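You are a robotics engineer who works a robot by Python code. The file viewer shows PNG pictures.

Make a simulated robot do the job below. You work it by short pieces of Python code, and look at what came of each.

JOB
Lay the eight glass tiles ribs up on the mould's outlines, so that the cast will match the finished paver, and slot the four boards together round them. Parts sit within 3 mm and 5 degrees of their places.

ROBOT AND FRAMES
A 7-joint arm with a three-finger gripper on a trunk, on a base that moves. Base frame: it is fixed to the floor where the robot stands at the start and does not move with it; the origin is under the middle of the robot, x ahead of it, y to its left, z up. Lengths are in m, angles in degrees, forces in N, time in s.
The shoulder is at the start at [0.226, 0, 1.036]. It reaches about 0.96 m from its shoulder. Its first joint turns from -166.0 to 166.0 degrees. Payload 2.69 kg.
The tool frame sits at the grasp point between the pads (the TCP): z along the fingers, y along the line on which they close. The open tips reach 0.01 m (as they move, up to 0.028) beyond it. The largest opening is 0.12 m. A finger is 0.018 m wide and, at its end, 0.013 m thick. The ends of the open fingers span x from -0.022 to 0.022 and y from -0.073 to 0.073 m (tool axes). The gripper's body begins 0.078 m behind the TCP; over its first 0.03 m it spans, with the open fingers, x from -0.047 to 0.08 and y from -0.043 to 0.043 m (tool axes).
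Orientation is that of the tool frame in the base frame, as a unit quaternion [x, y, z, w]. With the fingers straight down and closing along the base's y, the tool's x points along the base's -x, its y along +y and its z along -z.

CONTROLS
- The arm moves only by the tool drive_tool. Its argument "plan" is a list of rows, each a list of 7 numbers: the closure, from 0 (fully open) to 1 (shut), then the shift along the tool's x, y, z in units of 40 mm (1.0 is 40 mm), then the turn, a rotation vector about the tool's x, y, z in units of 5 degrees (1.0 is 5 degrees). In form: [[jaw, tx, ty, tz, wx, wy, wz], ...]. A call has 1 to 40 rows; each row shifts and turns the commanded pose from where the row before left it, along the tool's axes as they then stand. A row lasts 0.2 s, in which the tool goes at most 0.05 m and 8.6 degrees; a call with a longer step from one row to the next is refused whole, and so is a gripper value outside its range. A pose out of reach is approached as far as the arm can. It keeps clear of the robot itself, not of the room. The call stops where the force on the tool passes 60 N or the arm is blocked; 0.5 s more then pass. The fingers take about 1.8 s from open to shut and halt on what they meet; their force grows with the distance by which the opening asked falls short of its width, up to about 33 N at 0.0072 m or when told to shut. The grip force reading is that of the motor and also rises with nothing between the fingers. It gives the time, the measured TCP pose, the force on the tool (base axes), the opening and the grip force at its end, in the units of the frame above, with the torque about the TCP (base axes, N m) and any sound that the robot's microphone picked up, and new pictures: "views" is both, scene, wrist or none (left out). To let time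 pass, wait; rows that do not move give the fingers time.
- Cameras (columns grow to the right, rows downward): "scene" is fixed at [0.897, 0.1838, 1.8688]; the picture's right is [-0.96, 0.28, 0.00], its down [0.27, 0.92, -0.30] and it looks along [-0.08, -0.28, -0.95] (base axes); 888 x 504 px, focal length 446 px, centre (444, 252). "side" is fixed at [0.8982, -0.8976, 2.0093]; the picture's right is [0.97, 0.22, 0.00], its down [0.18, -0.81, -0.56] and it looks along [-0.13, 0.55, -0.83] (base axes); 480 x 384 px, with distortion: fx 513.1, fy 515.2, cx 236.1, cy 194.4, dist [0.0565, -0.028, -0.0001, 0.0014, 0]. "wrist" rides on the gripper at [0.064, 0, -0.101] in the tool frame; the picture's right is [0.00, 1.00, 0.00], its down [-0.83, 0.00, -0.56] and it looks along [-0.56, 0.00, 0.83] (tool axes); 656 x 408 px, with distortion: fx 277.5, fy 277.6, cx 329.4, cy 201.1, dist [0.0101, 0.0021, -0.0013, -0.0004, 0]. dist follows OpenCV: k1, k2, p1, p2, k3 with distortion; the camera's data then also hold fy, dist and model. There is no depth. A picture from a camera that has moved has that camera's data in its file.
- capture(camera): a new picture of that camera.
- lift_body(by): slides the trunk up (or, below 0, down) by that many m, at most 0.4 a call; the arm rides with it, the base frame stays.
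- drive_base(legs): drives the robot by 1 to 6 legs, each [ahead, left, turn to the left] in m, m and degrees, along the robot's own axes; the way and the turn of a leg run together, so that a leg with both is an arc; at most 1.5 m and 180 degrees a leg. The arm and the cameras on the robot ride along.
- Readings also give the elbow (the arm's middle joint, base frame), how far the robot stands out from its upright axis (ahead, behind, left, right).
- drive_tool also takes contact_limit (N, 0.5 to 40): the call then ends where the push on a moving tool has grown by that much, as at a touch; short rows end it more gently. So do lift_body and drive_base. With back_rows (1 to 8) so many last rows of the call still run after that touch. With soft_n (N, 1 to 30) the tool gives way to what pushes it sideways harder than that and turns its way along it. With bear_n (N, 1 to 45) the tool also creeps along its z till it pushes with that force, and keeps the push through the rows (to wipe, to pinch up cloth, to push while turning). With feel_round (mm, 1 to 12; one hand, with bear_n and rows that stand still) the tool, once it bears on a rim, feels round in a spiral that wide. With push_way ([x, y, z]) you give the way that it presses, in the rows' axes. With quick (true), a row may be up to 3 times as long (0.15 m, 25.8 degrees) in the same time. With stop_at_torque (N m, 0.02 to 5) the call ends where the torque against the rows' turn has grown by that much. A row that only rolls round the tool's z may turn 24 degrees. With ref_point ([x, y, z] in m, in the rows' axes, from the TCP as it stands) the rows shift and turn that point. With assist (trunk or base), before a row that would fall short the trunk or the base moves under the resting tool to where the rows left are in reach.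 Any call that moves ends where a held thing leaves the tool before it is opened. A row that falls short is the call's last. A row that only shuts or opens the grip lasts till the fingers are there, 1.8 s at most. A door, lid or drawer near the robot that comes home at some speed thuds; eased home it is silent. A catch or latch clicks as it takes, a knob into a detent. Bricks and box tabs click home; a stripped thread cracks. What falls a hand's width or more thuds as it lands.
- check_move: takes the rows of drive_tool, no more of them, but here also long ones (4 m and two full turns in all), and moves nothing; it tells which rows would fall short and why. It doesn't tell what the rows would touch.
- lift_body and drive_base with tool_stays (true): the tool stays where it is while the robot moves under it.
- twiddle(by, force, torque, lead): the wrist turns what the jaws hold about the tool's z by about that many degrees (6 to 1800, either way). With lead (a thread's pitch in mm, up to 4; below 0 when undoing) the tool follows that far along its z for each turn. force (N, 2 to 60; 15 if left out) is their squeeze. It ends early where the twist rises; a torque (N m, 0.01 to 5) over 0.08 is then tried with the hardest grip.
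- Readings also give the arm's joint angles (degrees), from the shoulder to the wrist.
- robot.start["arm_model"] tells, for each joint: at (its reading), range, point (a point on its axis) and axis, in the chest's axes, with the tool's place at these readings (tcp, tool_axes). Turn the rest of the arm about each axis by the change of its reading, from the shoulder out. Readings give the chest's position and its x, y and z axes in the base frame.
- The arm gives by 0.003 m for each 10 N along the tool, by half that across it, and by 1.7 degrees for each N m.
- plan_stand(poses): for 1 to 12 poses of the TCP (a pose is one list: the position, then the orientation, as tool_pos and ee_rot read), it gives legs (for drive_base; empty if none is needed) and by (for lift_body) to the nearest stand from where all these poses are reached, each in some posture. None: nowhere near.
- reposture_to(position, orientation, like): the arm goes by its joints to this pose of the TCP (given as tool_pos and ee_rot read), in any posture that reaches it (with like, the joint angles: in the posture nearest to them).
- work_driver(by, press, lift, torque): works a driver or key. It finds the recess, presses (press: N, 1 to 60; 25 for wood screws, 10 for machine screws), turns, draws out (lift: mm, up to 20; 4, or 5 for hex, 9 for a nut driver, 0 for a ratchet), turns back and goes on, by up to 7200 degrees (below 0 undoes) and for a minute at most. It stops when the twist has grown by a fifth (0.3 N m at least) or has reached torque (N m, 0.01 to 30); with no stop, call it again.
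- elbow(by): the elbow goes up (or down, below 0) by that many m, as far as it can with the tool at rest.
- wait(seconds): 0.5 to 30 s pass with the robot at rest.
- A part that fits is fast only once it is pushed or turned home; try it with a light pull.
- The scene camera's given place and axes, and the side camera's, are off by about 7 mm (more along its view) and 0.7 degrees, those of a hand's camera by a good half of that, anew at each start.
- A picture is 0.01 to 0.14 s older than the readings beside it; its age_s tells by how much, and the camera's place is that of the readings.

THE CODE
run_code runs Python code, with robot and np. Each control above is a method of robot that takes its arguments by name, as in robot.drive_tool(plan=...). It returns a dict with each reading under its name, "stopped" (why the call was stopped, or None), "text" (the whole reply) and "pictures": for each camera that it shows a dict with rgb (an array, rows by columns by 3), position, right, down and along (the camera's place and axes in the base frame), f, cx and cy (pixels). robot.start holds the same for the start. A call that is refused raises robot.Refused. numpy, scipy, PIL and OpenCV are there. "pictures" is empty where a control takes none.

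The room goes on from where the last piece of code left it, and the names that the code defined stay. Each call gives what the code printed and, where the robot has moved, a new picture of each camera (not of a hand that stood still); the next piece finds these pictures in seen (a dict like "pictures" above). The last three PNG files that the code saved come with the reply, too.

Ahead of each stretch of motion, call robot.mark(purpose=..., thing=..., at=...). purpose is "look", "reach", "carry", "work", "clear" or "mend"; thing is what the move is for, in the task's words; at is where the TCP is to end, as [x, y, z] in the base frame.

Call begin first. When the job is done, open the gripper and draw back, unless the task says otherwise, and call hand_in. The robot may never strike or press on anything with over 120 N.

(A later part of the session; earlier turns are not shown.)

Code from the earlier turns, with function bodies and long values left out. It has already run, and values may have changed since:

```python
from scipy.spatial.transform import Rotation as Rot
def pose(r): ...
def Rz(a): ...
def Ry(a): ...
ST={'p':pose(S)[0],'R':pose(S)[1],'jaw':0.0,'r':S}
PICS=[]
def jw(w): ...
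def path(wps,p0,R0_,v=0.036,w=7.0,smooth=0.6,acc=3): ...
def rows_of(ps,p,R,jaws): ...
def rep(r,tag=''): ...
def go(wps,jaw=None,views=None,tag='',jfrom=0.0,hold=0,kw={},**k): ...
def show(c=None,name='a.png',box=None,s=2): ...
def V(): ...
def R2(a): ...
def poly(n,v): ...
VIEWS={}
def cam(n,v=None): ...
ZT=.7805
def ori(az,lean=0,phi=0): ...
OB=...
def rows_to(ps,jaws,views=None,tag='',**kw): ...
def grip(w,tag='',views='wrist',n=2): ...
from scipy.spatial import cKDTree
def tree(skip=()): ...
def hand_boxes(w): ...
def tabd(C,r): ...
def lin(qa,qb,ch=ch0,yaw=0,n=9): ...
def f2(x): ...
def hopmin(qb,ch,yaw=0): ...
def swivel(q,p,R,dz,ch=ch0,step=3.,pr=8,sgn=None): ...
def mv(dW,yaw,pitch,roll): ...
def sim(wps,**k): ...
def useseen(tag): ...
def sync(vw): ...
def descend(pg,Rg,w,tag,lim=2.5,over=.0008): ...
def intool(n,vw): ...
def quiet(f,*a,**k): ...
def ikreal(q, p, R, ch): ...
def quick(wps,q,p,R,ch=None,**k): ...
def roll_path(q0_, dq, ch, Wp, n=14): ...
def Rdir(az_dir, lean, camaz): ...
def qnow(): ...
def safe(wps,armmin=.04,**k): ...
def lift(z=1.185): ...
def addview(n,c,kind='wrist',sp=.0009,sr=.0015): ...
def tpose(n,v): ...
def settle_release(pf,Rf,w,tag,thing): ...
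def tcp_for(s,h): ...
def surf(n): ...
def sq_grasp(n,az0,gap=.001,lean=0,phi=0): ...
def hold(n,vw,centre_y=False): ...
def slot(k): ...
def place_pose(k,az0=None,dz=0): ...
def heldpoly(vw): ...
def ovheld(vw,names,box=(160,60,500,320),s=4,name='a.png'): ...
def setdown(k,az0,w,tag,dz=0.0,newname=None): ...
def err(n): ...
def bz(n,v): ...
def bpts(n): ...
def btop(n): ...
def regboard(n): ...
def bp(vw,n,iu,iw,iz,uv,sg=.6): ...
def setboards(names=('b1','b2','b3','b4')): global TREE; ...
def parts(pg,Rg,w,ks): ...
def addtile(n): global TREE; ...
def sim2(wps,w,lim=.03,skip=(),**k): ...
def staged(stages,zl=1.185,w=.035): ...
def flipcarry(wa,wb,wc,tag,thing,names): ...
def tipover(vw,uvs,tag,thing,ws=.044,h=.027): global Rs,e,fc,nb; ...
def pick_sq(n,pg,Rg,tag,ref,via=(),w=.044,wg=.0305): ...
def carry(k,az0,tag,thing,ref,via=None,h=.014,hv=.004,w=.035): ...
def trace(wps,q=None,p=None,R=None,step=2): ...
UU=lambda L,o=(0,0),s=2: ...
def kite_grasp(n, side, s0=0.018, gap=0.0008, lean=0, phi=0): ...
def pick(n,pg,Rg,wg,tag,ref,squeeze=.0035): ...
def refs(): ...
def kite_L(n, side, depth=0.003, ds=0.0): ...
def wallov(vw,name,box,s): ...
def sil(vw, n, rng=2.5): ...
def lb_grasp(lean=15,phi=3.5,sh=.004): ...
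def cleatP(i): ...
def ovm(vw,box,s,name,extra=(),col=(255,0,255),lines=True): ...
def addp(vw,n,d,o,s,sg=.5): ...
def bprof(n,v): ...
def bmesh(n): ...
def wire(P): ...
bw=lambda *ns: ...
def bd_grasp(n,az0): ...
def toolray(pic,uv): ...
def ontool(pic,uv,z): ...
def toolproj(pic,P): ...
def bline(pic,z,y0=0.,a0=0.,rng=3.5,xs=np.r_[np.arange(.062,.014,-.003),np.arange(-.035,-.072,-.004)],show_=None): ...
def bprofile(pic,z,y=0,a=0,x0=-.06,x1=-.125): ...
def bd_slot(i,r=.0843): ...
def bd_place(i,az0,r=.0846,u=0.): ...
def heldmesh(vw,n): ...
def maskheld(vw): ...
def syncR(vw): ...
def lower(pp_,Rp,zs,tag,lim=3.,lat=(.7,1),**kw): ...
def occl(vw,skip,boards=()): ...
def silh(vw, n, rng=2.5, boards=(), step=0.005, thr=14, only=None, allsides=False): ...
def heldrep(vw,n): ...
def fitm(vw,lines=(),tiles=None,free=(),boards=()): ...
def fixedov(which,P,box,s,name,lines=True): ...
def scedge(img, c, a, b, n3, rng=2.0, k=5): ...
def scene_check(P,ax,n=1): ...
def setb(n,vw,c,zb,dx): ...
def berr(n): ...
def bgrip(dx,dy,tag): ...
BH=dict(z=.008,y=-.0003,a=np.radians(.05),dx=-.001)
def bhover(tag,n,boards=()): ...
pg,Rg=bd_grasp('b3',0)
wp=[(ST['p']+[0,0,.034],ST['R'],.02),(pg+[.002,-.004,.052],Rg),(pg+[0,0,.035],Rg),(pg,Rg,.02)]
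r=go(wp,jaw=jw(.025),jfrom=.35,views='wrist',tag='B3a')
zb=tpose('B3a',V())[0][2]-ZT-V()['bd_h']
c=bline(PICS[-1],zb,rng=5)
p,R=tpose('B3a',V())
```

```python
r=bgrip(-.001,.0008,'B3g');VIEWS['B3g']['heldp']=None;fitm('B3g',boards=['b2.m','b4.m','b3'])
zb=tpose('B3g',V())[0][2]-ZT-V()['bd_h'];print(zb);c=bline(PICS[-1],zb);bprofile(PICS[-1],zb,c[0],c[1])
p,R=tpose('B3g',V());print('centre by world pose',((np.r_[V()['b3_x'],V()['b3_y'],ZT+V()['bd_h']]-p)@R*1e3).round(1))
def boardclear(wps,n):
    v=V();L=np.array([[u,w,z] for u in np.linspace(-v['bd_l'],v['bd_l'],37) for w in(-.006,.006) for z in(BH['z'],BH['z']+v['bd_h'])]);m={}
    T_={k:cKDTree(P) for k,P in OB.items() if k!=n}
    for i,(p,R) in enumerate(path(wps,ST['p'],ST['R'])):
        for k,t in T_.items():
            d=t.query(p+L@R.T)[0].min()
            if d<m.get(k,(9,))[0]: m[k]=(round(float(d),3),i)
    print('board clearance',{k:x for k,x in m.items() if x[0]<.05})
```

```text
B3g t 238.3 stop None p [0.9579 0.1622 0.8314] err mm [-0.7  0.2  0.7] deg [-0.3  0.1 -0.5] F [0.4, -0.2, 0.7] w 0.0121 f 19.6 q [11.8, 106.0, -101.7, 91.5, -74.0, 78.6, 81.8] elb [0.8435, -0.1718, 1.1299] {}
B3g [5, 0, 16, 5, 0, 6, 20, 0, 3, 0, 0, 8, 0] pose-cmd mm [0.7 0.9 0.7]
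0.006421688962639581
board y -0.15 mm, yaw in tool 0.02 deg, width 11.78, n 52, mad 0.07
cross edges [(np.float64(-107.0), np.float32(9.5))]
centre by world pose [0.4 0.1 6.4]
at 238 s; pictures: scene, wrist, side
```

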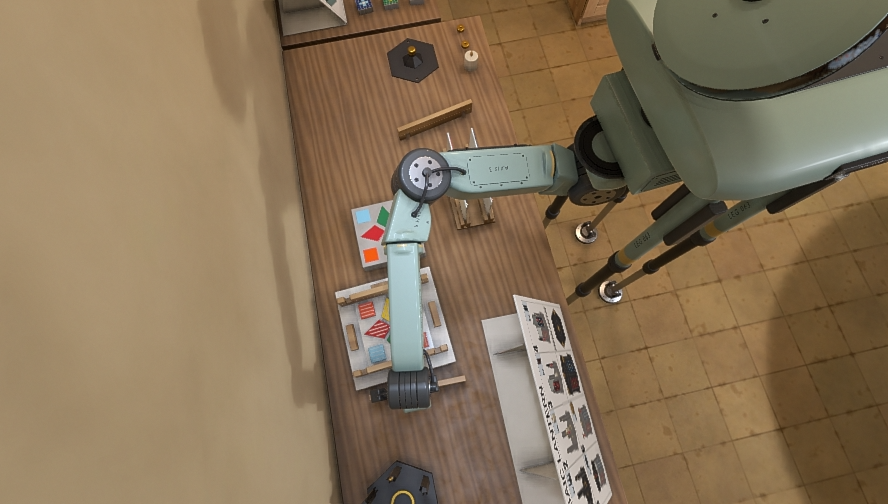

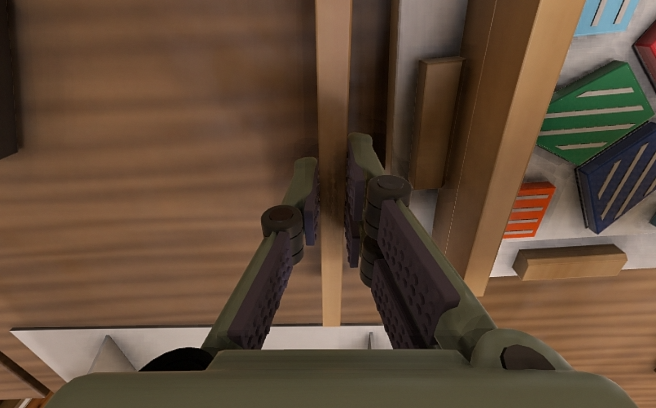

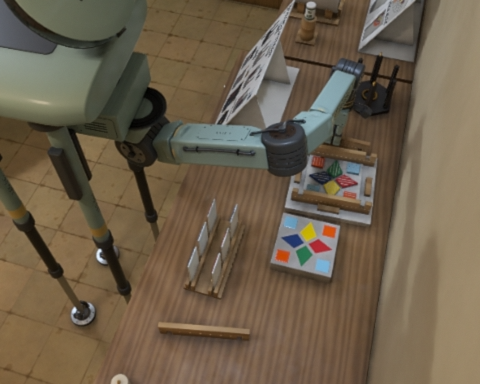

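```python
BH=dict(z=.0064,y=-.0002,a=np.radians(.1),dx=.0003);syncR('B3g');OB.pop('b3');TREE=tree()
pp_,Rp=bd_place(0,90,r=.0848,u=-.0002);print(pp_)
wp=[(ST['p']+[0,0,.02],ST['R'],.015),(ST['p']+[0,0,.07],ST['R']),(ST['p']+[.006,-.012,.081],Rz(8)@ST['R']),(pp_+[-.004,.006,.062],Rz(-3)@Rp),(pp_+[0,0,.056],Rp),(pp_+[0,0,.048],Rp,.012)]
boardclear(wp,'b3')
if sim2(wp,.012,lim=.03):
    robot.mark(purpose='carry',thing='board with notches down',at=pp_.tolist())
    r=go(wp,views='wrist',tag='B3h');bhover('B3h','b3',['b2.m','b4.m'])
```

```text
[1.0628 0.0108 0.8492]
board clearance {'mould': (0.017, 1), 'cleat': (0.032, 1), 'Tlb2.m': (0.036, 18), 'Tor2.m': (0.036, 18), 'Tgreen.m': (0.049, 11), 'Tblue.m': (0.049, 9), 'Tyel.m': (0.049, 13), 'Tred.m': (0.035, 18), 'Tor1.m': (0.049, 7), 'b2': (0.004, 18), 'b4': (0.004, 18)}
n 19 err 0.0000 q [ 26. 102. -90.  80. -78.  92. -36.] min elb z 1.112 {'mould': (0.016, 0), 'arm-wall': (0.044, 18), 'cleat': (0.021, 0), 'b4': (0.028, 0)}
B3h t 242.6 stop None p [1.0609 0.0093 0.8976] err mm [-1.9 -1.5  0.4] deg [ 0.1 -0.4 -0.1] F [0.5, 1.0, -0.5] w 0.0121 f 19.0 q [26.9, 102.3, -90.1, 81.4, -78.0, 91.5, -34.8] elb [0.824, -0.2613, 1.1131] {}
B3h [35, 0, 30, 27, 34, 30, 40, 29, 30, 4, 0, 14, 0] pose-cmd mm [ 0.3 -0.8 -0.5]
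board y -0.36 mm, yaw in tool 0.09 deg, width 11.55, n 51, mad 0.07
cross edges [(np.float64(-107.5), np.float32(-3.1))]
hover mm [ 0.3 -0.8 47.5] deg [ 0.18 -0.11 -0.11]
[[79.2, 106.9, 92.3], [79.3, 107.0, 47.8], [78.9, -108.6, 47.1], [78.8, -108.8, 91.6], [91.1, 106.8, 92.3], [91.2, 107.0, 47.9], [90.8, -108.6, 47.2], [90.7, -108.8, 91.6]]
at 243 s; pictures: scene, wrist, side, a.png
```

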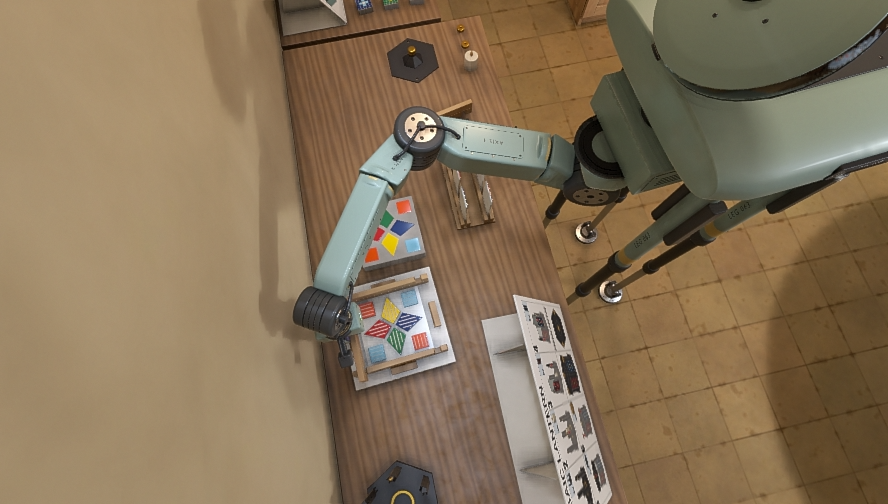

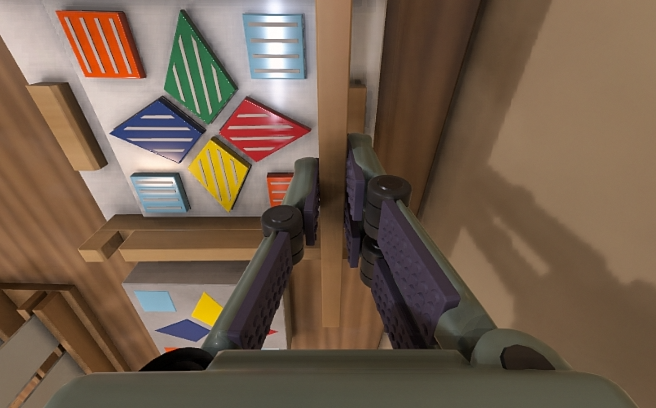

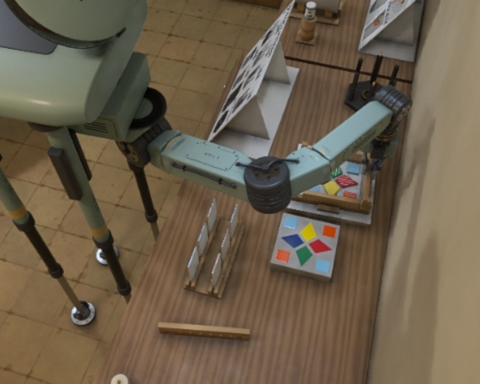

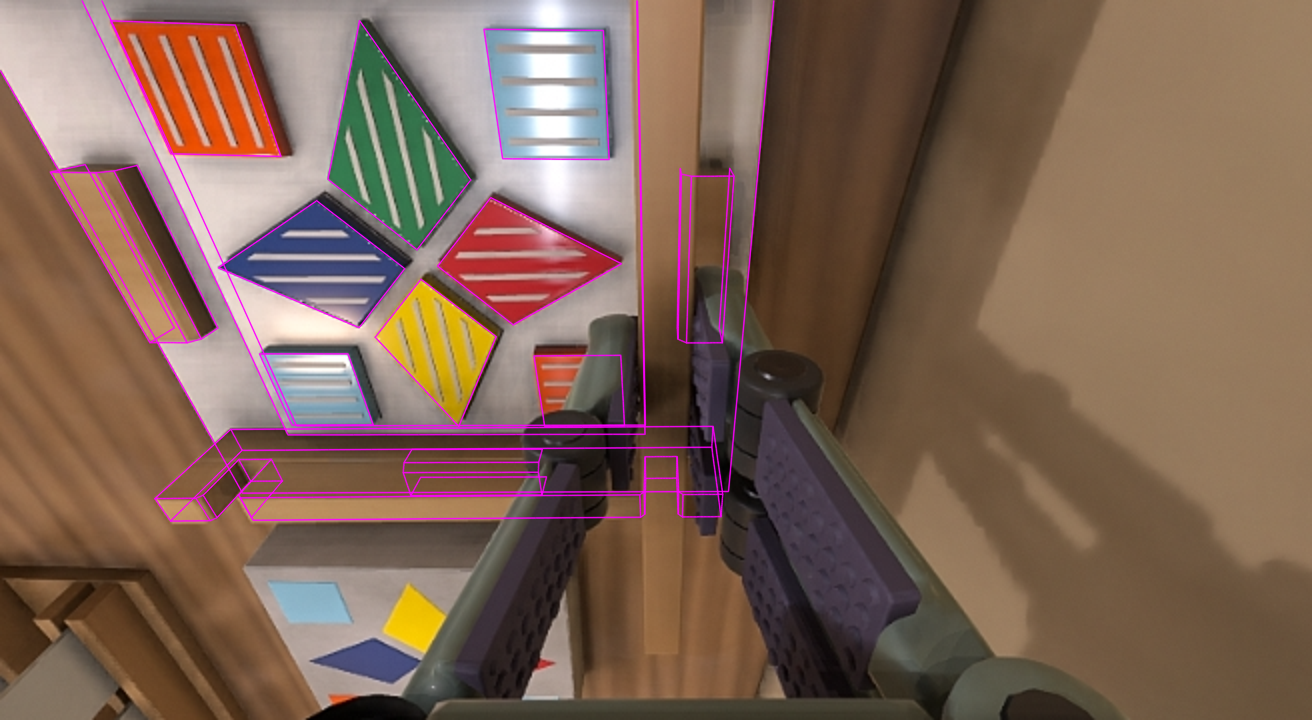

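```python
fixedov('scene',wire(heldmesh('B3h','b3'))+bw('b4.m','b2.m'),(335,325,465,395),10,'a.png',lines=False);ovm('B3h',(70,205,200,275),10,'b.png',bw('b2.m'),lines=False)
Q=heldmesh('B3h','b3');img=seen['scene']['rgb'].astype(np.float32);c_=cam('sc');e_=np.r_[R2(V()['m_a']+90)@[1,0],0];B_=poly('base',V())
print('held +y end top',scedge(img,c_,Q[0],Q[16],e_,rng=1.2,k=3),'base',[scedge(img,c_,B_[i],B_[(i+1)%4],e_,k=25) for i in range(4) if abs((B_[i]+B_[(i+1)%4]-2*B_.mean(0))@e_)>.1])
for n in('b4.m','b2.m'):
    Q=poly(n+'M',V());print(n,[scedge(img,c_,Q[j]*.7+Q[k]*.3,Q[j]*.1+Q[k]*.9,e_,rng=1.2,k=20) for j,k in((7,8),(23,24))])
```

```text
held +y end top (0.35, 36) base [(-0.46, 121), (0.61, 131)]
b4.m [(-0.68, 40), (-0.08, 107)]
b2.m [(-0.43, 55), (-0.61, 59)]
at 243 s; pictures: a.png, b.png
```

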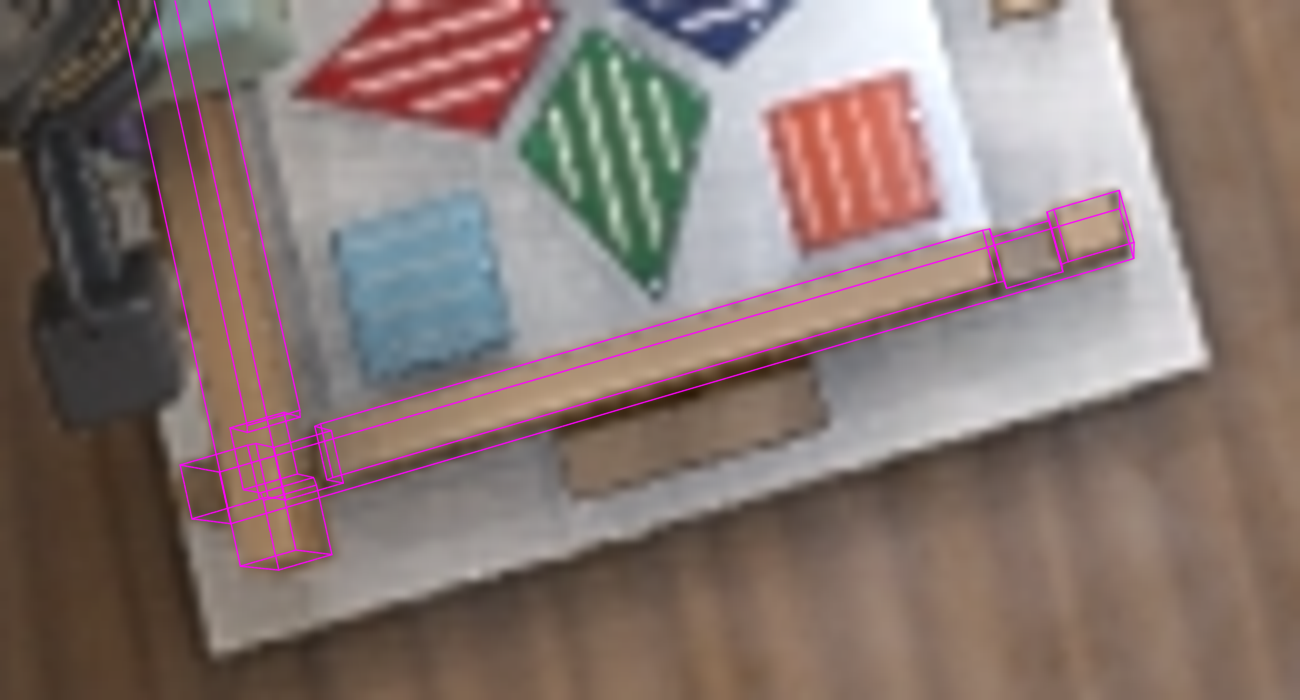

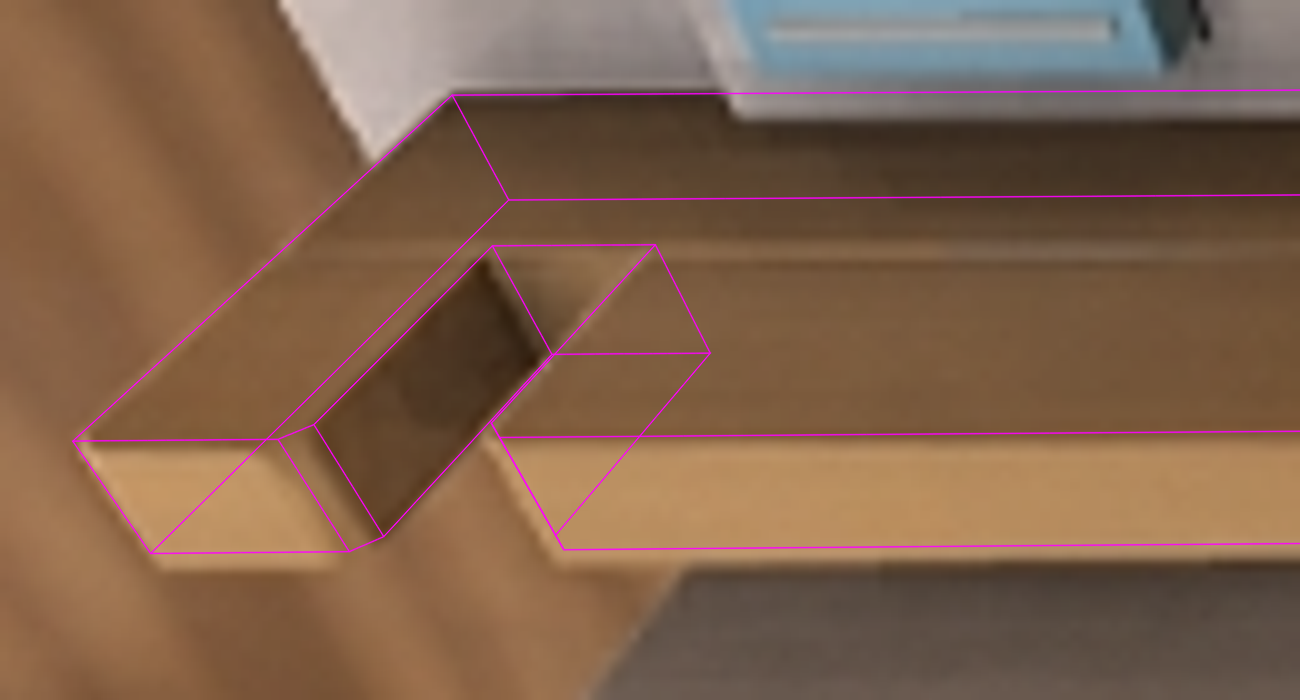

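```python
BH['dx']=.0007;pp_,Rp=bd_place(0,90,r=.0848,u=-.0003);syncR('B3h');print((ST['p']-pp_)*1e3)
def lower(pp_,Rp,zs,tag,lim=3.,lat=(.7,1),boards=(),**kw):
    d=ST['p']-pp_;lat=list(lat)+[1]*len(zs)
    ps=[(pp_+np.r_[d[:2]*(1-f_),z],Rp) for z,f_ in zip(zs,lat)]
    rows=rows_of(ps,ST['p'],ST['R'],[ST['jaw']]*len(ps));r=robot.drive_tool(plan=rows,contact_limit=lim,views='wrist',**kw);ST['p'],ST['R']=ps[-1];rep(r,tag);print({k:r[k] for k in r if 'torque' in k})
    addview(tag,PICS[-1]);maskheld(tag);fitm(tag,boards=boards);c=bline(PICS[-1],BH['z']);bprofile(PICS[-1],BH['z'],c[0],c[1])
    p,R=tpose(tag,V());print('off mm',((p-pp_)*1e3).round(1),'deg',np.degrees(Rot.from_matrix(R@Rp.T).as_rotvec()).round(2));return r
r=lower(pp_,Rp,[.044,.039,.034,.029,.025,.022,.019,.015,.011,.007,.004,.0015,0,-.0015,-.003],'B3s',lim=5,boards=['b2.m','b4.m']);heldrep('B3s','b3')
```

```text
[ 0.17   -0.2859 47.4961]
B3s t 245.4 stop stopped in row 12: the force on the tool changed by as much as was asked; the commanded pose now lies on the row's line, as far along as the tool got p [1.0597 0.0107 0.8571] err mm [-3.3  0.4 10.9] deg [0.2 0.2 0.2] F [0.4, -0.1, -2.1] w 0.0121 f 19.5 q [27.0, 99.4, -92.5, 82.3, -80.1, 88.8, -34.9] elb [0.8261, -0.2674, 1.0936] {}
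{'ft_torque': [-0.01, 0.04, -0.01]}
B3s [39, 0, 30, 27, 40, 27, 36, 28, 23, 0, 0, 7, 0] pose-cmd mm [-0.4 -0.1 11.1]
board y -0.20 mm, yaw in tool 0.09 deg, width 11.71, n 51, mad 0.08
cross edges [(np.float64(-105.6), np.float32(1.5)), (np.float64(-107.5), np.float32(-5.1))]
off mm [-0.4 -0.1  8.1] deg [0.29 0.39 0.37]
[[77.7, 107.4, 53.2], [77.4, 107.6, 8.7], [78.8, -108.0, 7.6], [79.1, -108.2, 52.1], [89.6, 107.5, 53.1], [89.3, 107.7, 8.6], [90.7, -107.9, 7.6], [91.0, -108.1, 52.0]]
at 245 s; pictures: scene, wrist, side
```

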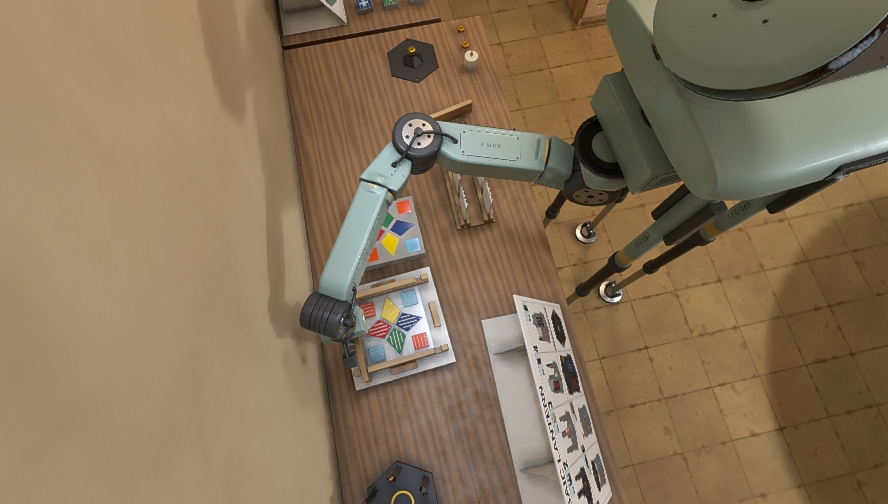

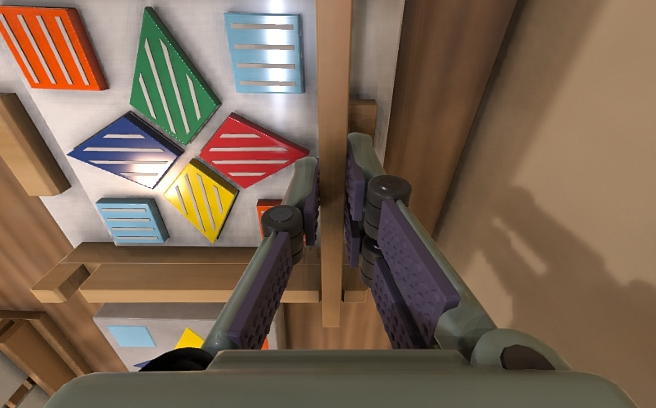

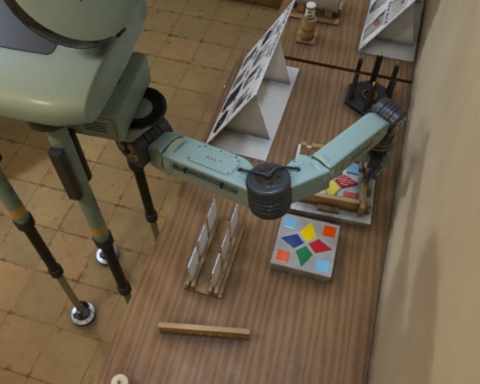

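```python
BH['y']=-.0002;pp_,Rp=bd_place(0,90,r=.0851,u=-.0003);syncR('B3s');print((ST['p']-pp_)*1e3)
r=lower(pp_,Rp,[.008,.0078,.0055,.003,.001,-.0005,-.002,-.003],'B3t',lim=5,boards=['b2.m','b4.m']);heldrep('B3t','b3')
```

```text
[-0.5601 -0.1044  8.135 ]
B3t t 247.6 stop stopped in row 8: the force on the tool changed by as much as was asked; the commanded pose now lies on the row's line, as far along as the tool got p [1.0617 0.0087 0.8514] err mm [-1.4 -1.6  5.2] deg [ 0.1 -0.4 -0.3] F [-0.6, -0.5, 0.0] w 0.0121 f 19.7 q [27.1, 99.0, -93.0, 82.8, -80.9, 88.0, -34.2] elb [0.8249, -0.2676, 1.0932] {}
{'ft_torque': [-0.07, 0.0, 0.0]}
B3t [40, 0, 30, 29, 40, 38, 28, 24, 23, 0, 0, 0, 0] pose-cmd mm [ 0.3 -0.4  4.6]
board y -0.30 mm, yaw in tool 0.03 deg, width 11.87, n 51, mad 0.11
cross edges [(np.float64(-107.5), np.float32(-5.3))]
off mm [ 0.3 -0.4  1.6] deg [ 0.17 -0.11 -0.15]
[[79.8, 107.1, 46.3], [79.8, 107.2, 1.9], [79.3, -108.4, 1.2], [79.2, -108.5, 45.7], [91.7, 107.1, 46.3], [91.7, 107.2, 1.9], [91.2, -108.4, 1.3], [91.1, -108.5, 45.7]]
at 248 s; pictures: scene, wrist, side
```

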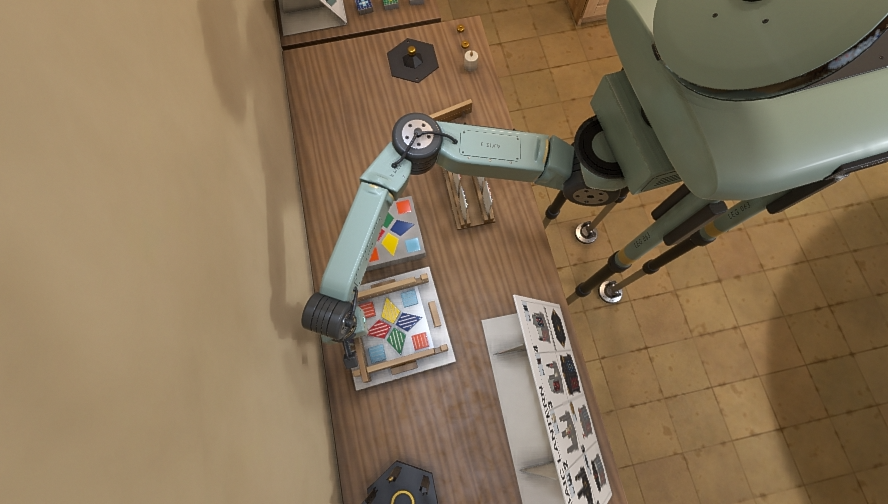

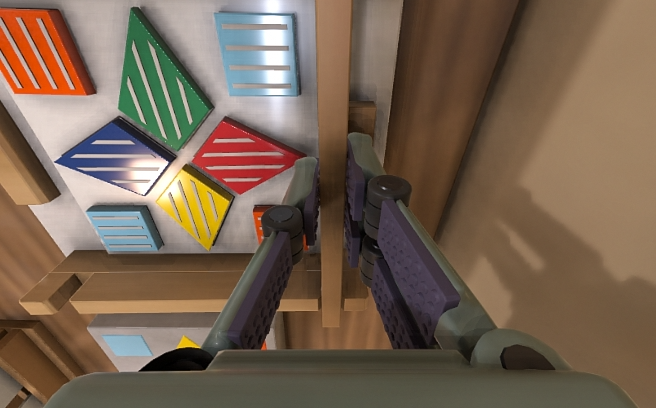

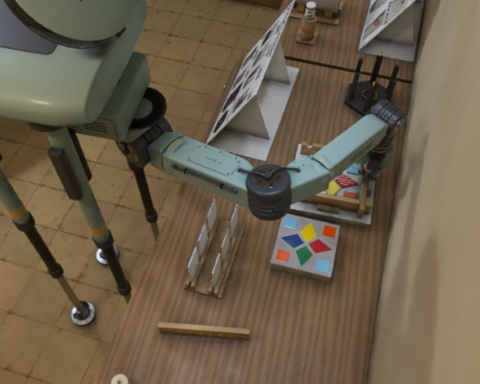

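```python
syncR('B3t');robot.mark(purpose='clear',thing='board with notches down',at=ST['p'].tolist())
r=grip(.028,'B3r','wrist',n=1);addview('B3r',PICS[-1]);maskheld('B3r');fitm('B3r',boards=['b2.m','b4.m'])
p,R=tpose('B3r',V());zb=p[2]-V()['zt']-V()['m_hb']-V()['bd_h']-.001;print(zb);c=bline(PICS[-1],zb);bprofile(PICS[-1],zb,c[0],c[1])
setb('b3.m','B3r',c,zb,.0005);show(PICS[-1],'a.png',(250,230,410,345),8)
syncR('B3r');pg,Rg=bd_grasp('b1',0);print(pg);parts(pg,Rg,.028,['rack'])
wp=[(ST['p']+[0,0,.036],ST['R'],.02),(ST['p']+[-.03,-.04,.048],ori(82)),((.87,-.38,.90),ori(25)),(pg+[.025,0,.052],Rg),(pg+[0,0,.038],Rg),(pg,Rg,.02)];sim2(wp,.028,lim=.05);safe(wp)
```

```text
B3r t 248.2 stop None p [1.0612 0.0093 0.8519] err mm [-2.3 -0.6  1.2] deg [-0.5 -0.1 -0.1] F [-0.1, -0.2, 0.6] w 0.0275 f 0.1 q [26.8, 99.2, -93.1, 82.5, -80.8, 88.5, -34.2] elb [0.8278, -0.2628, 1.0925] {}
B3r [36, 5, 30, 29, 40, 29, 28, 20, 21, 0, 0, 0, 0] pose-cmd mm [-0.   0.2  1. ]
0.007928439570307887
board y -0.33 mm, yaw in tool 0.14 deg, width 11.92, n 52, mad 0.06
cross edges [(np.float64(-105.7), np.float32(2.1)), (np.float64(-107.4), np.float32(-7.8))]
b3.m in mould frame mm [85.3 -0.8] deg -0.15
[ 0.7318 -0.498   0.8307]
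    rack [67, 69, 70, 106, 111, 116, 63, 87, 92]
n 24 err 0.0000 q [116.  99. -91. 118. -82.  85.  -7.] min elb z 1.093 {'mould': (0.026, 0), 'wall': (0.034, 1), 'arm-wall': (0.044, 1), 'cleat': (0.02, 0), 'Tlb2.m': (0.033, 0), 'Tor2.m': (0.031, 0), 'Tgreen.m': (0.044, 0), 'Tyel.m': (0.043, 0), 'Tred.m': (0.018, 0), 'b2': (0.029, 5), 'b3': (0.008, 1), 'b1': (0.008, 21)}
  pred {'n': 24, 'arm': 0.079, 'elbz': 1.093, 'err': 0.0, 'lim': 19} [116.  99. -91. 118. -82.  85.  -7.]
at 248 s; pictures: scene, wrist, side, a.png
```

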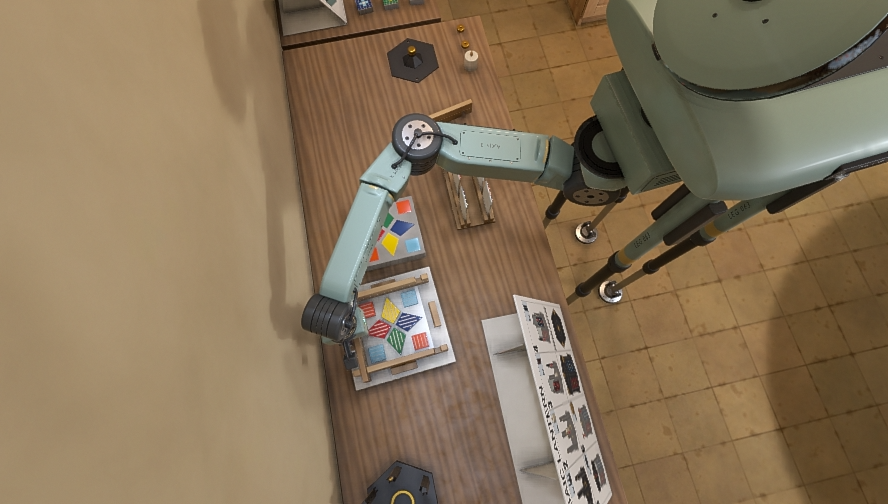

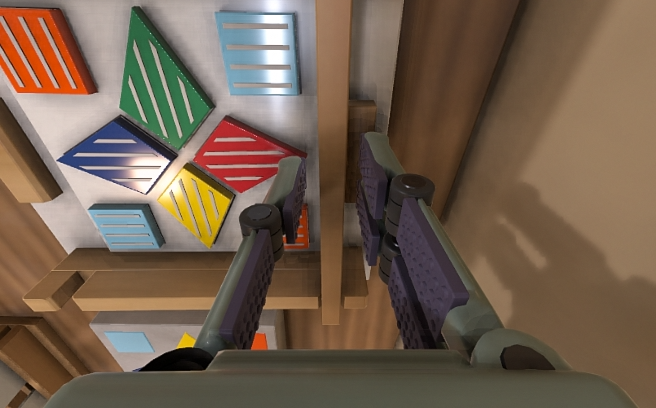

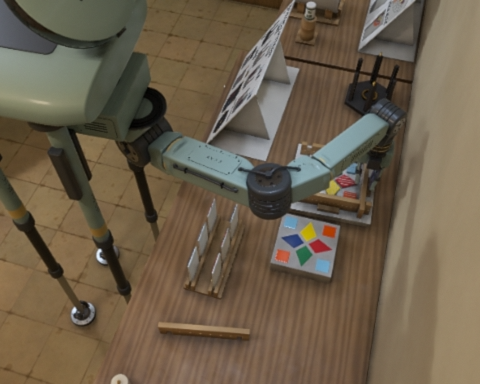

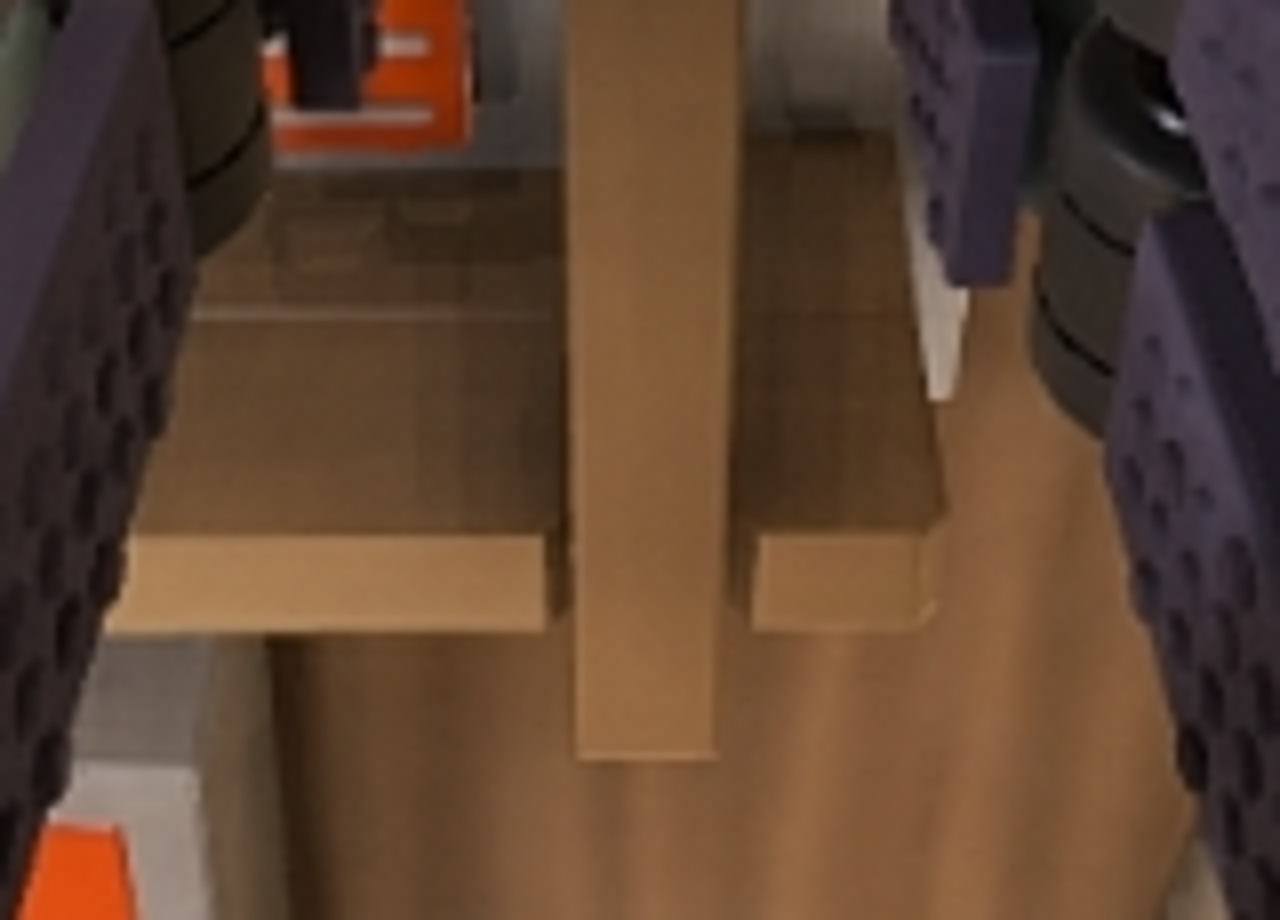

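```python
ovm('B3r',(10,240,130,325),10,'b.png',bw('b2.m'),lines=False)
robot.mark(purpose='reach',thing='last board with notches down',at=pg.tolist())
r=go(wp,views='wrist',tag='B1a');addview('B1a',PICS[-1]);ovm('B1a',(0,0,656,408),2,'a.png',bw('b1'),lines=False)
zb=pose(r)[0][2]+.0005-ZT-V()['bd_h'];print(zb);c=bline(PICS[-1],zb,rng=6);bprofile(PICS[-1],zb,c[0],c[1])
p,R=tpose('B1a',V());print('centre by world pose',((np.r_[V()['b1_x'],V()['b1_y'],ZT+V()['bd_h']]-p)@R*1e3).round(1))
```

```text
B1a t 253.3 stop None p [ 0.7291 -0.4968  0.8278] err mm [-2.7  1.2 -2.9] deg [ 0.1 -0.4 -0.1] F [-0.3, 0.3, 0.4] w 0.0275 f 0.1 q [116.5, 98.9, -91.2, 118.1, -82.6, 84.3, -7.3] elb [0.3674, -0.4716, 1.0912] {}
0.003335726774094515
board y -0.90 mm, yaw in tool 0.62 deg, width 11.70, n 52, mad 0.06
cross edges [(np.float64(-107.7), np.float32(-5.4)), (np.float64(-116.8), np.float32(-2.1)), (np.float64(-120.8), np.float32(1.7))]
centre by world pose [1.1 0.7 4.3]
at 253 s; pictures: scene, wrist, side, b.png, a.png
```

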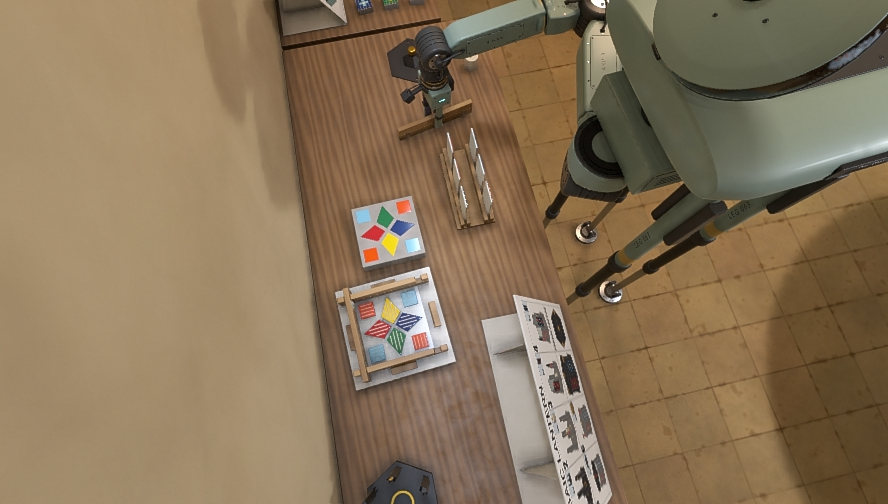

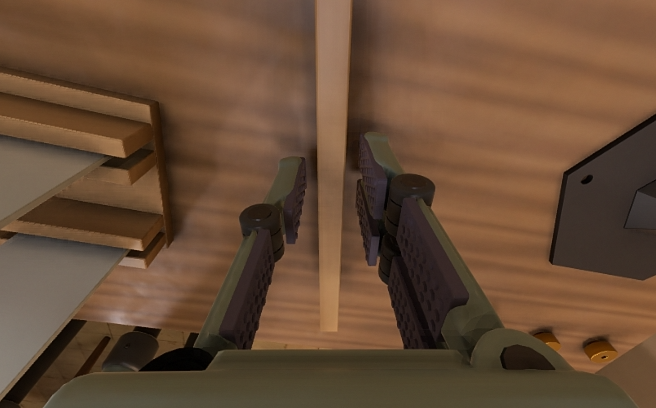

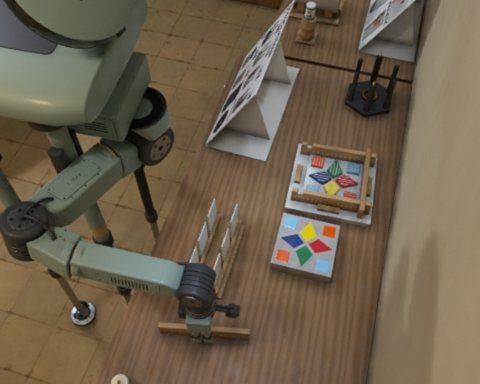

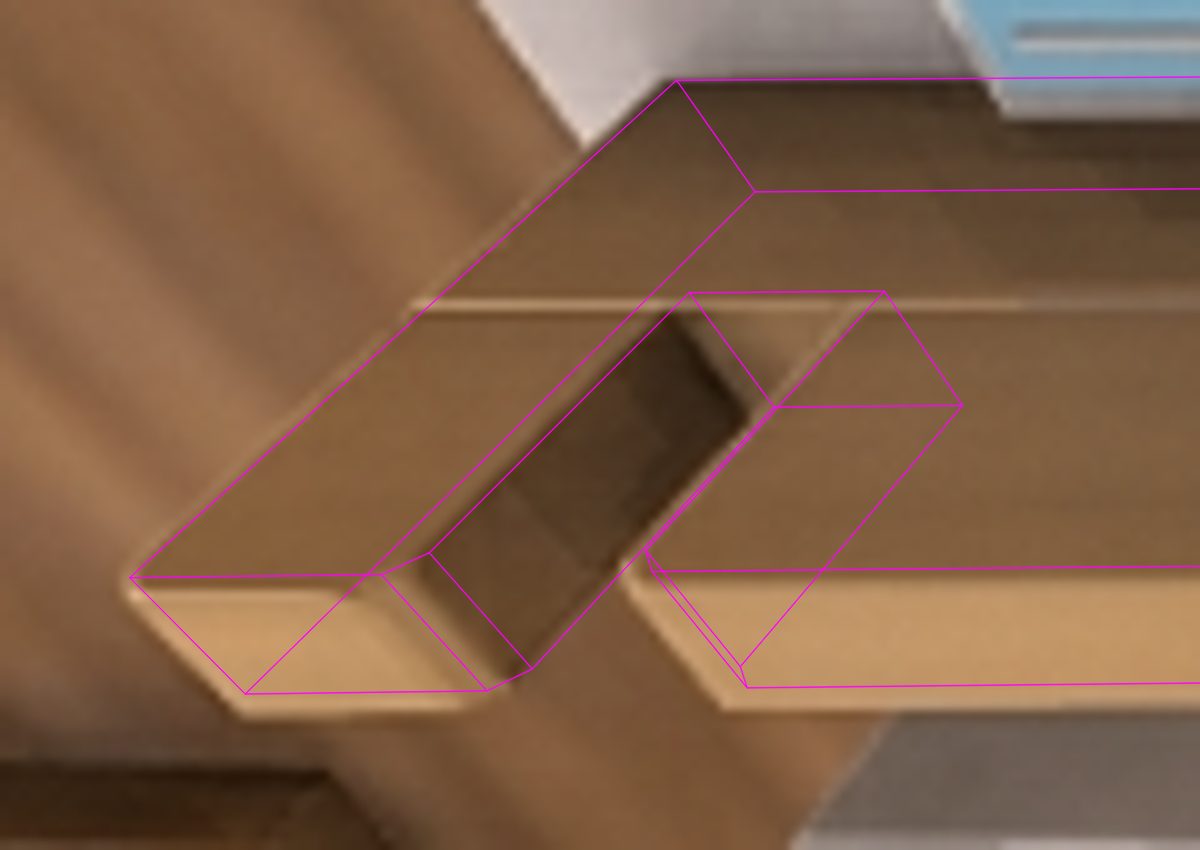

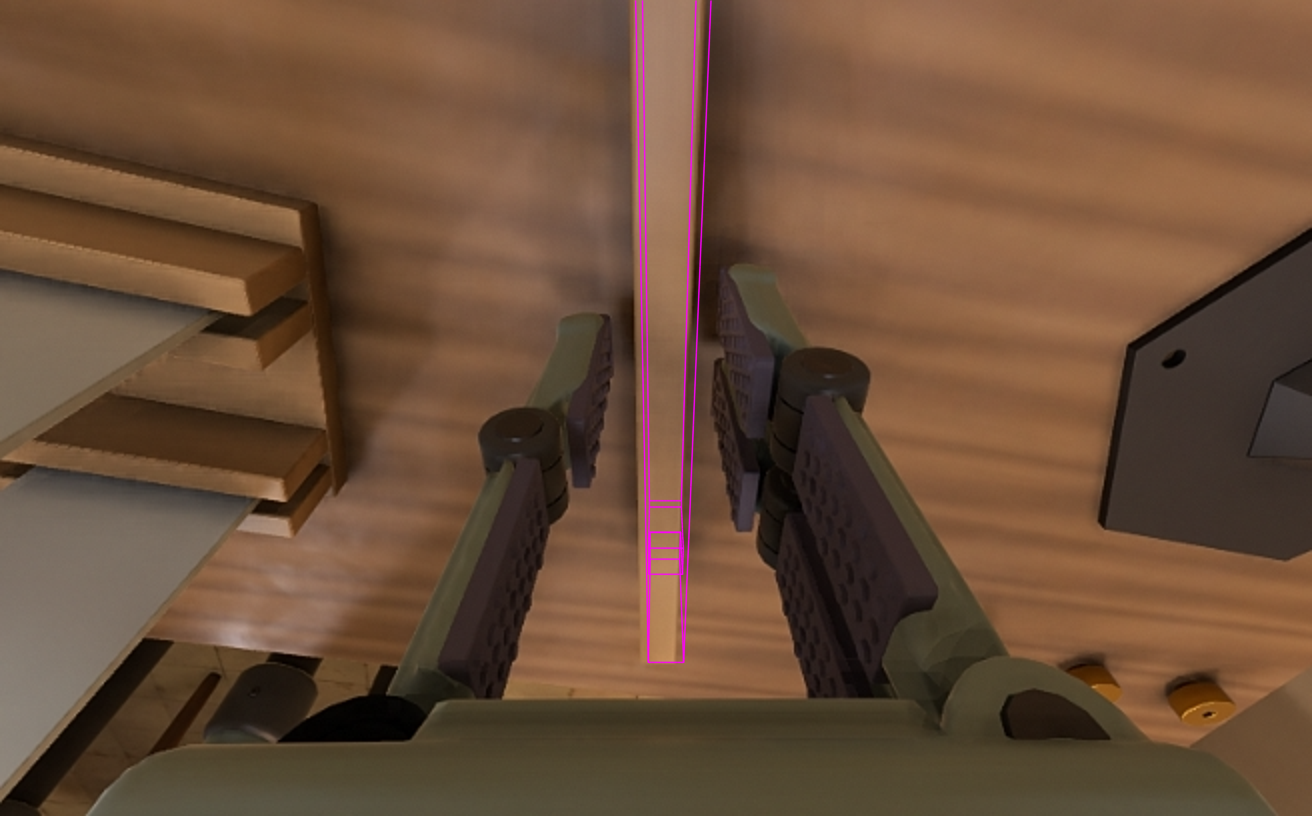

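```python
p_,R_=ST['p'].copy(),ST['R'].copy();d=R_@[-.0008,-.0006,-.001];R2_=R_@Rz(.5)
r=rows_to([(p_+d*f_,R2_) for f_ in(.7,1,1)],[jw(.019),jw(.0065),jw(.0065)],'wrist','B1g');addview('B1g',PICS[-1])
for zb in(.004,.0055,.007): c=bline(PICS[-1],zb);bprofile(PICS[-1],zb,c[0],c[1])
print('for comparison')
for t_,z_ in(('B3g',.0064),('B4g',.008),('B2g',.0096)): bline(VIEWS[t_],z_)
```

```text
B1g t 254.3 stop None p [ 0.7295 -0.4961  0.8288] err mm [-1.4  1.4 -2.9] deg [ 0.2 -0.6 -0.1] F [-0.1, 0.2, 0.4] w 0.0119 f 19.7 q [116.6, 99.0, -91.1, 118.3, -82.5, 84.3, -6.8] elb [0.3674, -0.4703, 1.0941] {}
board y -0.22 mm, yaw in tool 0.11 deg, width 11.72, n 51, mad 0.07
cross edges [(np.float64(-108.0), np.float32(-5.5)), (np.float64(-117.2), np.float32(-2.1)), (np.float64(-121.2), np.float32(2.1))]
board y -0.20 mm, yaw in tool 0.12 deg, width 11.88, n 52, mad 0.09
cross edges [(np.float64(-110.5), np.float32(-5.5)), (np.float64(-119.8), np.float32(-2.1))]
board y -0.17 mm, yaw in tool 0.12 deg, width 12.05, n 52, mad 0.09
cross edges [(np.float64(-113.0), np.float32(-5.4)), (np.float64(-122.3), np.float32(-2.1))]
for comparison
board y -0.15 mm, yaw in tool 0.02 deg, width 11.78, n 52, mad 0.07
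board y -0.52 mm, yaw in tool 0.01 deg, width 11.90, n 52, mad 0.07
board y 0.16 mm, yaw in tool 0.19 deg, width 11.84, n 52, mad 0.07
at 254 s; pictures: scene, wrist, side
```

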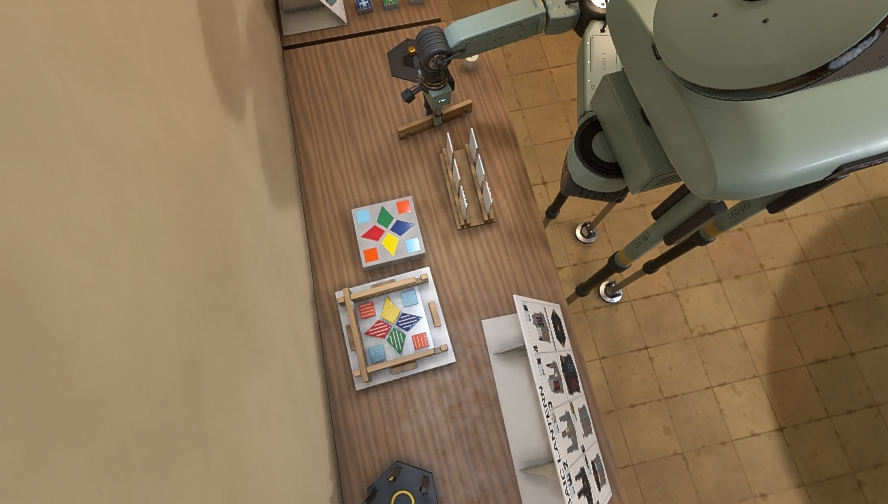

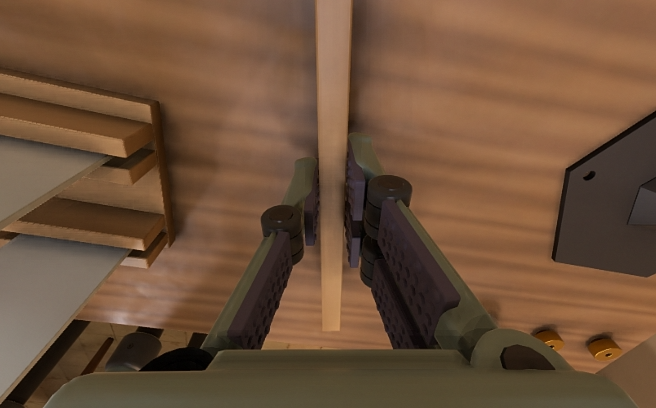

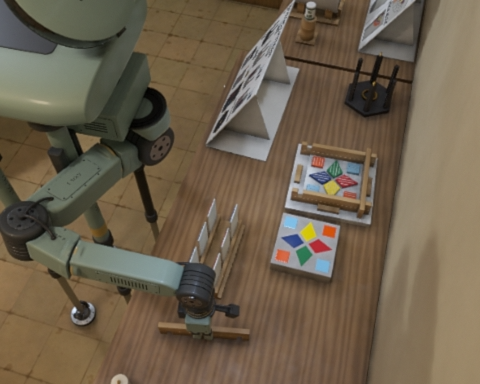

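```python
BH=dict(z=.0048,y=-.0002,a=np.radians(.11),dx=-.0004,b=.006);OB.pop('b1');TREE=tree()
def bd_place(i,az0,r=.0846,u=0.):
    v=V();c_,a=bd_slot(i,r);az=a+180*np.round((az0-a)/180);R=ori(az+np.degrees(BH['a']))@Ry(np.degrees(BH['b']))
    return np.r_[c_+R2(az)@[u,0],v['zt']+v['m_hb']+v['bd_h']]-R@[BH['dx'],BH['y'],BH['z']],R
def heldmesh(vw,n):
    p,R=tpose(vw,V());v=V();pr=bprof(n,v);Q=Ry(-np.degrees(BH['b']))
    o=np.array([[u,w+BH['a']*u,v['bd_h']-z] for w in(-v['bd_t'],v['bd_t']) for u,z in pr])@Q.T+[BH['dx'],BH['y'],BH['z']];return p+o@R.T
pp_,Rp=bd_place(2,90,r=.0849,u=-.0004);print(pp_,Rp@[1,0,BH['b']])
ST['p']=ST['p']+[0,0,-.002]
wp=[(ST['p']+[.001,0,.018],ST['R'],.015),(ST['p']+[.05,.005,.06],ori(16)),((.885,-.42,.912),ori(52)),((.893,-.2,.914),ori(86)),(pp_+[0,-.012,.063],Rp),(pp_+[0,0,.057],Rp),(pp_+[0,0,.049],Rp,.012)]
boardclear(wp,'b1')
if sim2(wp,.012,lim=.05):
    robot.mark(purpose='carry',thing='last board with notches down',at=pp_.tolist())
    r=go(wp,views='wrist',tag='B1h');bhover('B1h','b1',['b2.m','b4.m','b3.m'])
```

```text
[0.8931 0.0121 0.8476] [0.0031 1.     0.    ]
board clearance {'paver': (0.042, 19), 'mould': (0.042, 22), 'cleat': (0.037, 22), 'Tblue.m': (0.037, 22), 'Tor1.m': (0.038, 22), 'Tlb1.m': (0.037, 22), 'b2': (0.004, 22), 'b4': (0.005, 22)}
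n 23 err 0.0000 q [ 40. 108. -86. 117. -72.  85. -13.] min elb z 1.096 {'b2': (0.042, 18)}
B1h t 259.4 stop None p [0.8898 0.0114 0.8972] err mm [-3.3 -0.7  0.6] deg [ 0.1 -0.4 -0.1] F [-0.6, -0.5, -0.9] w 0.0119 f 19.7 q [41.0, 108.1, -85.8, 118.0, -72.3, 84.5, -12.7] elb [0.7732, -0.3328, 1.1532] {}
B1h [39, 27, 30, 10, 19, 38, 40, 0, 20, 0, 0, 7, 0] pose-cmd mm [-1.5  0.1  0.5]
board y -0.18 mm, yaw in tool 0.22 deg, width 11.94, n 52, mad 0.09
cross edges [(np.float64(-109.3), np.float32(-11.0)), (np.float64(-120.2), np.float32(10.6))]
hover mm [-1.5  0.1 49.5] deg [ 0.14 -0.52  0.08]
[[-92.3, 107.5, 94.1], [-91.9, 107.6, 49.7], [-92.0, -108.0, 49.1], [-92.4, -108.2, 93.6], [-80.4, 107.5, 94.3], [-80.0, 107.6, 49.8], [-80.1, -108.0, 49.2], [-80.5, -108.1, 93.7]]
at 259 s; pictures: scene, wrist, side, a.png
```

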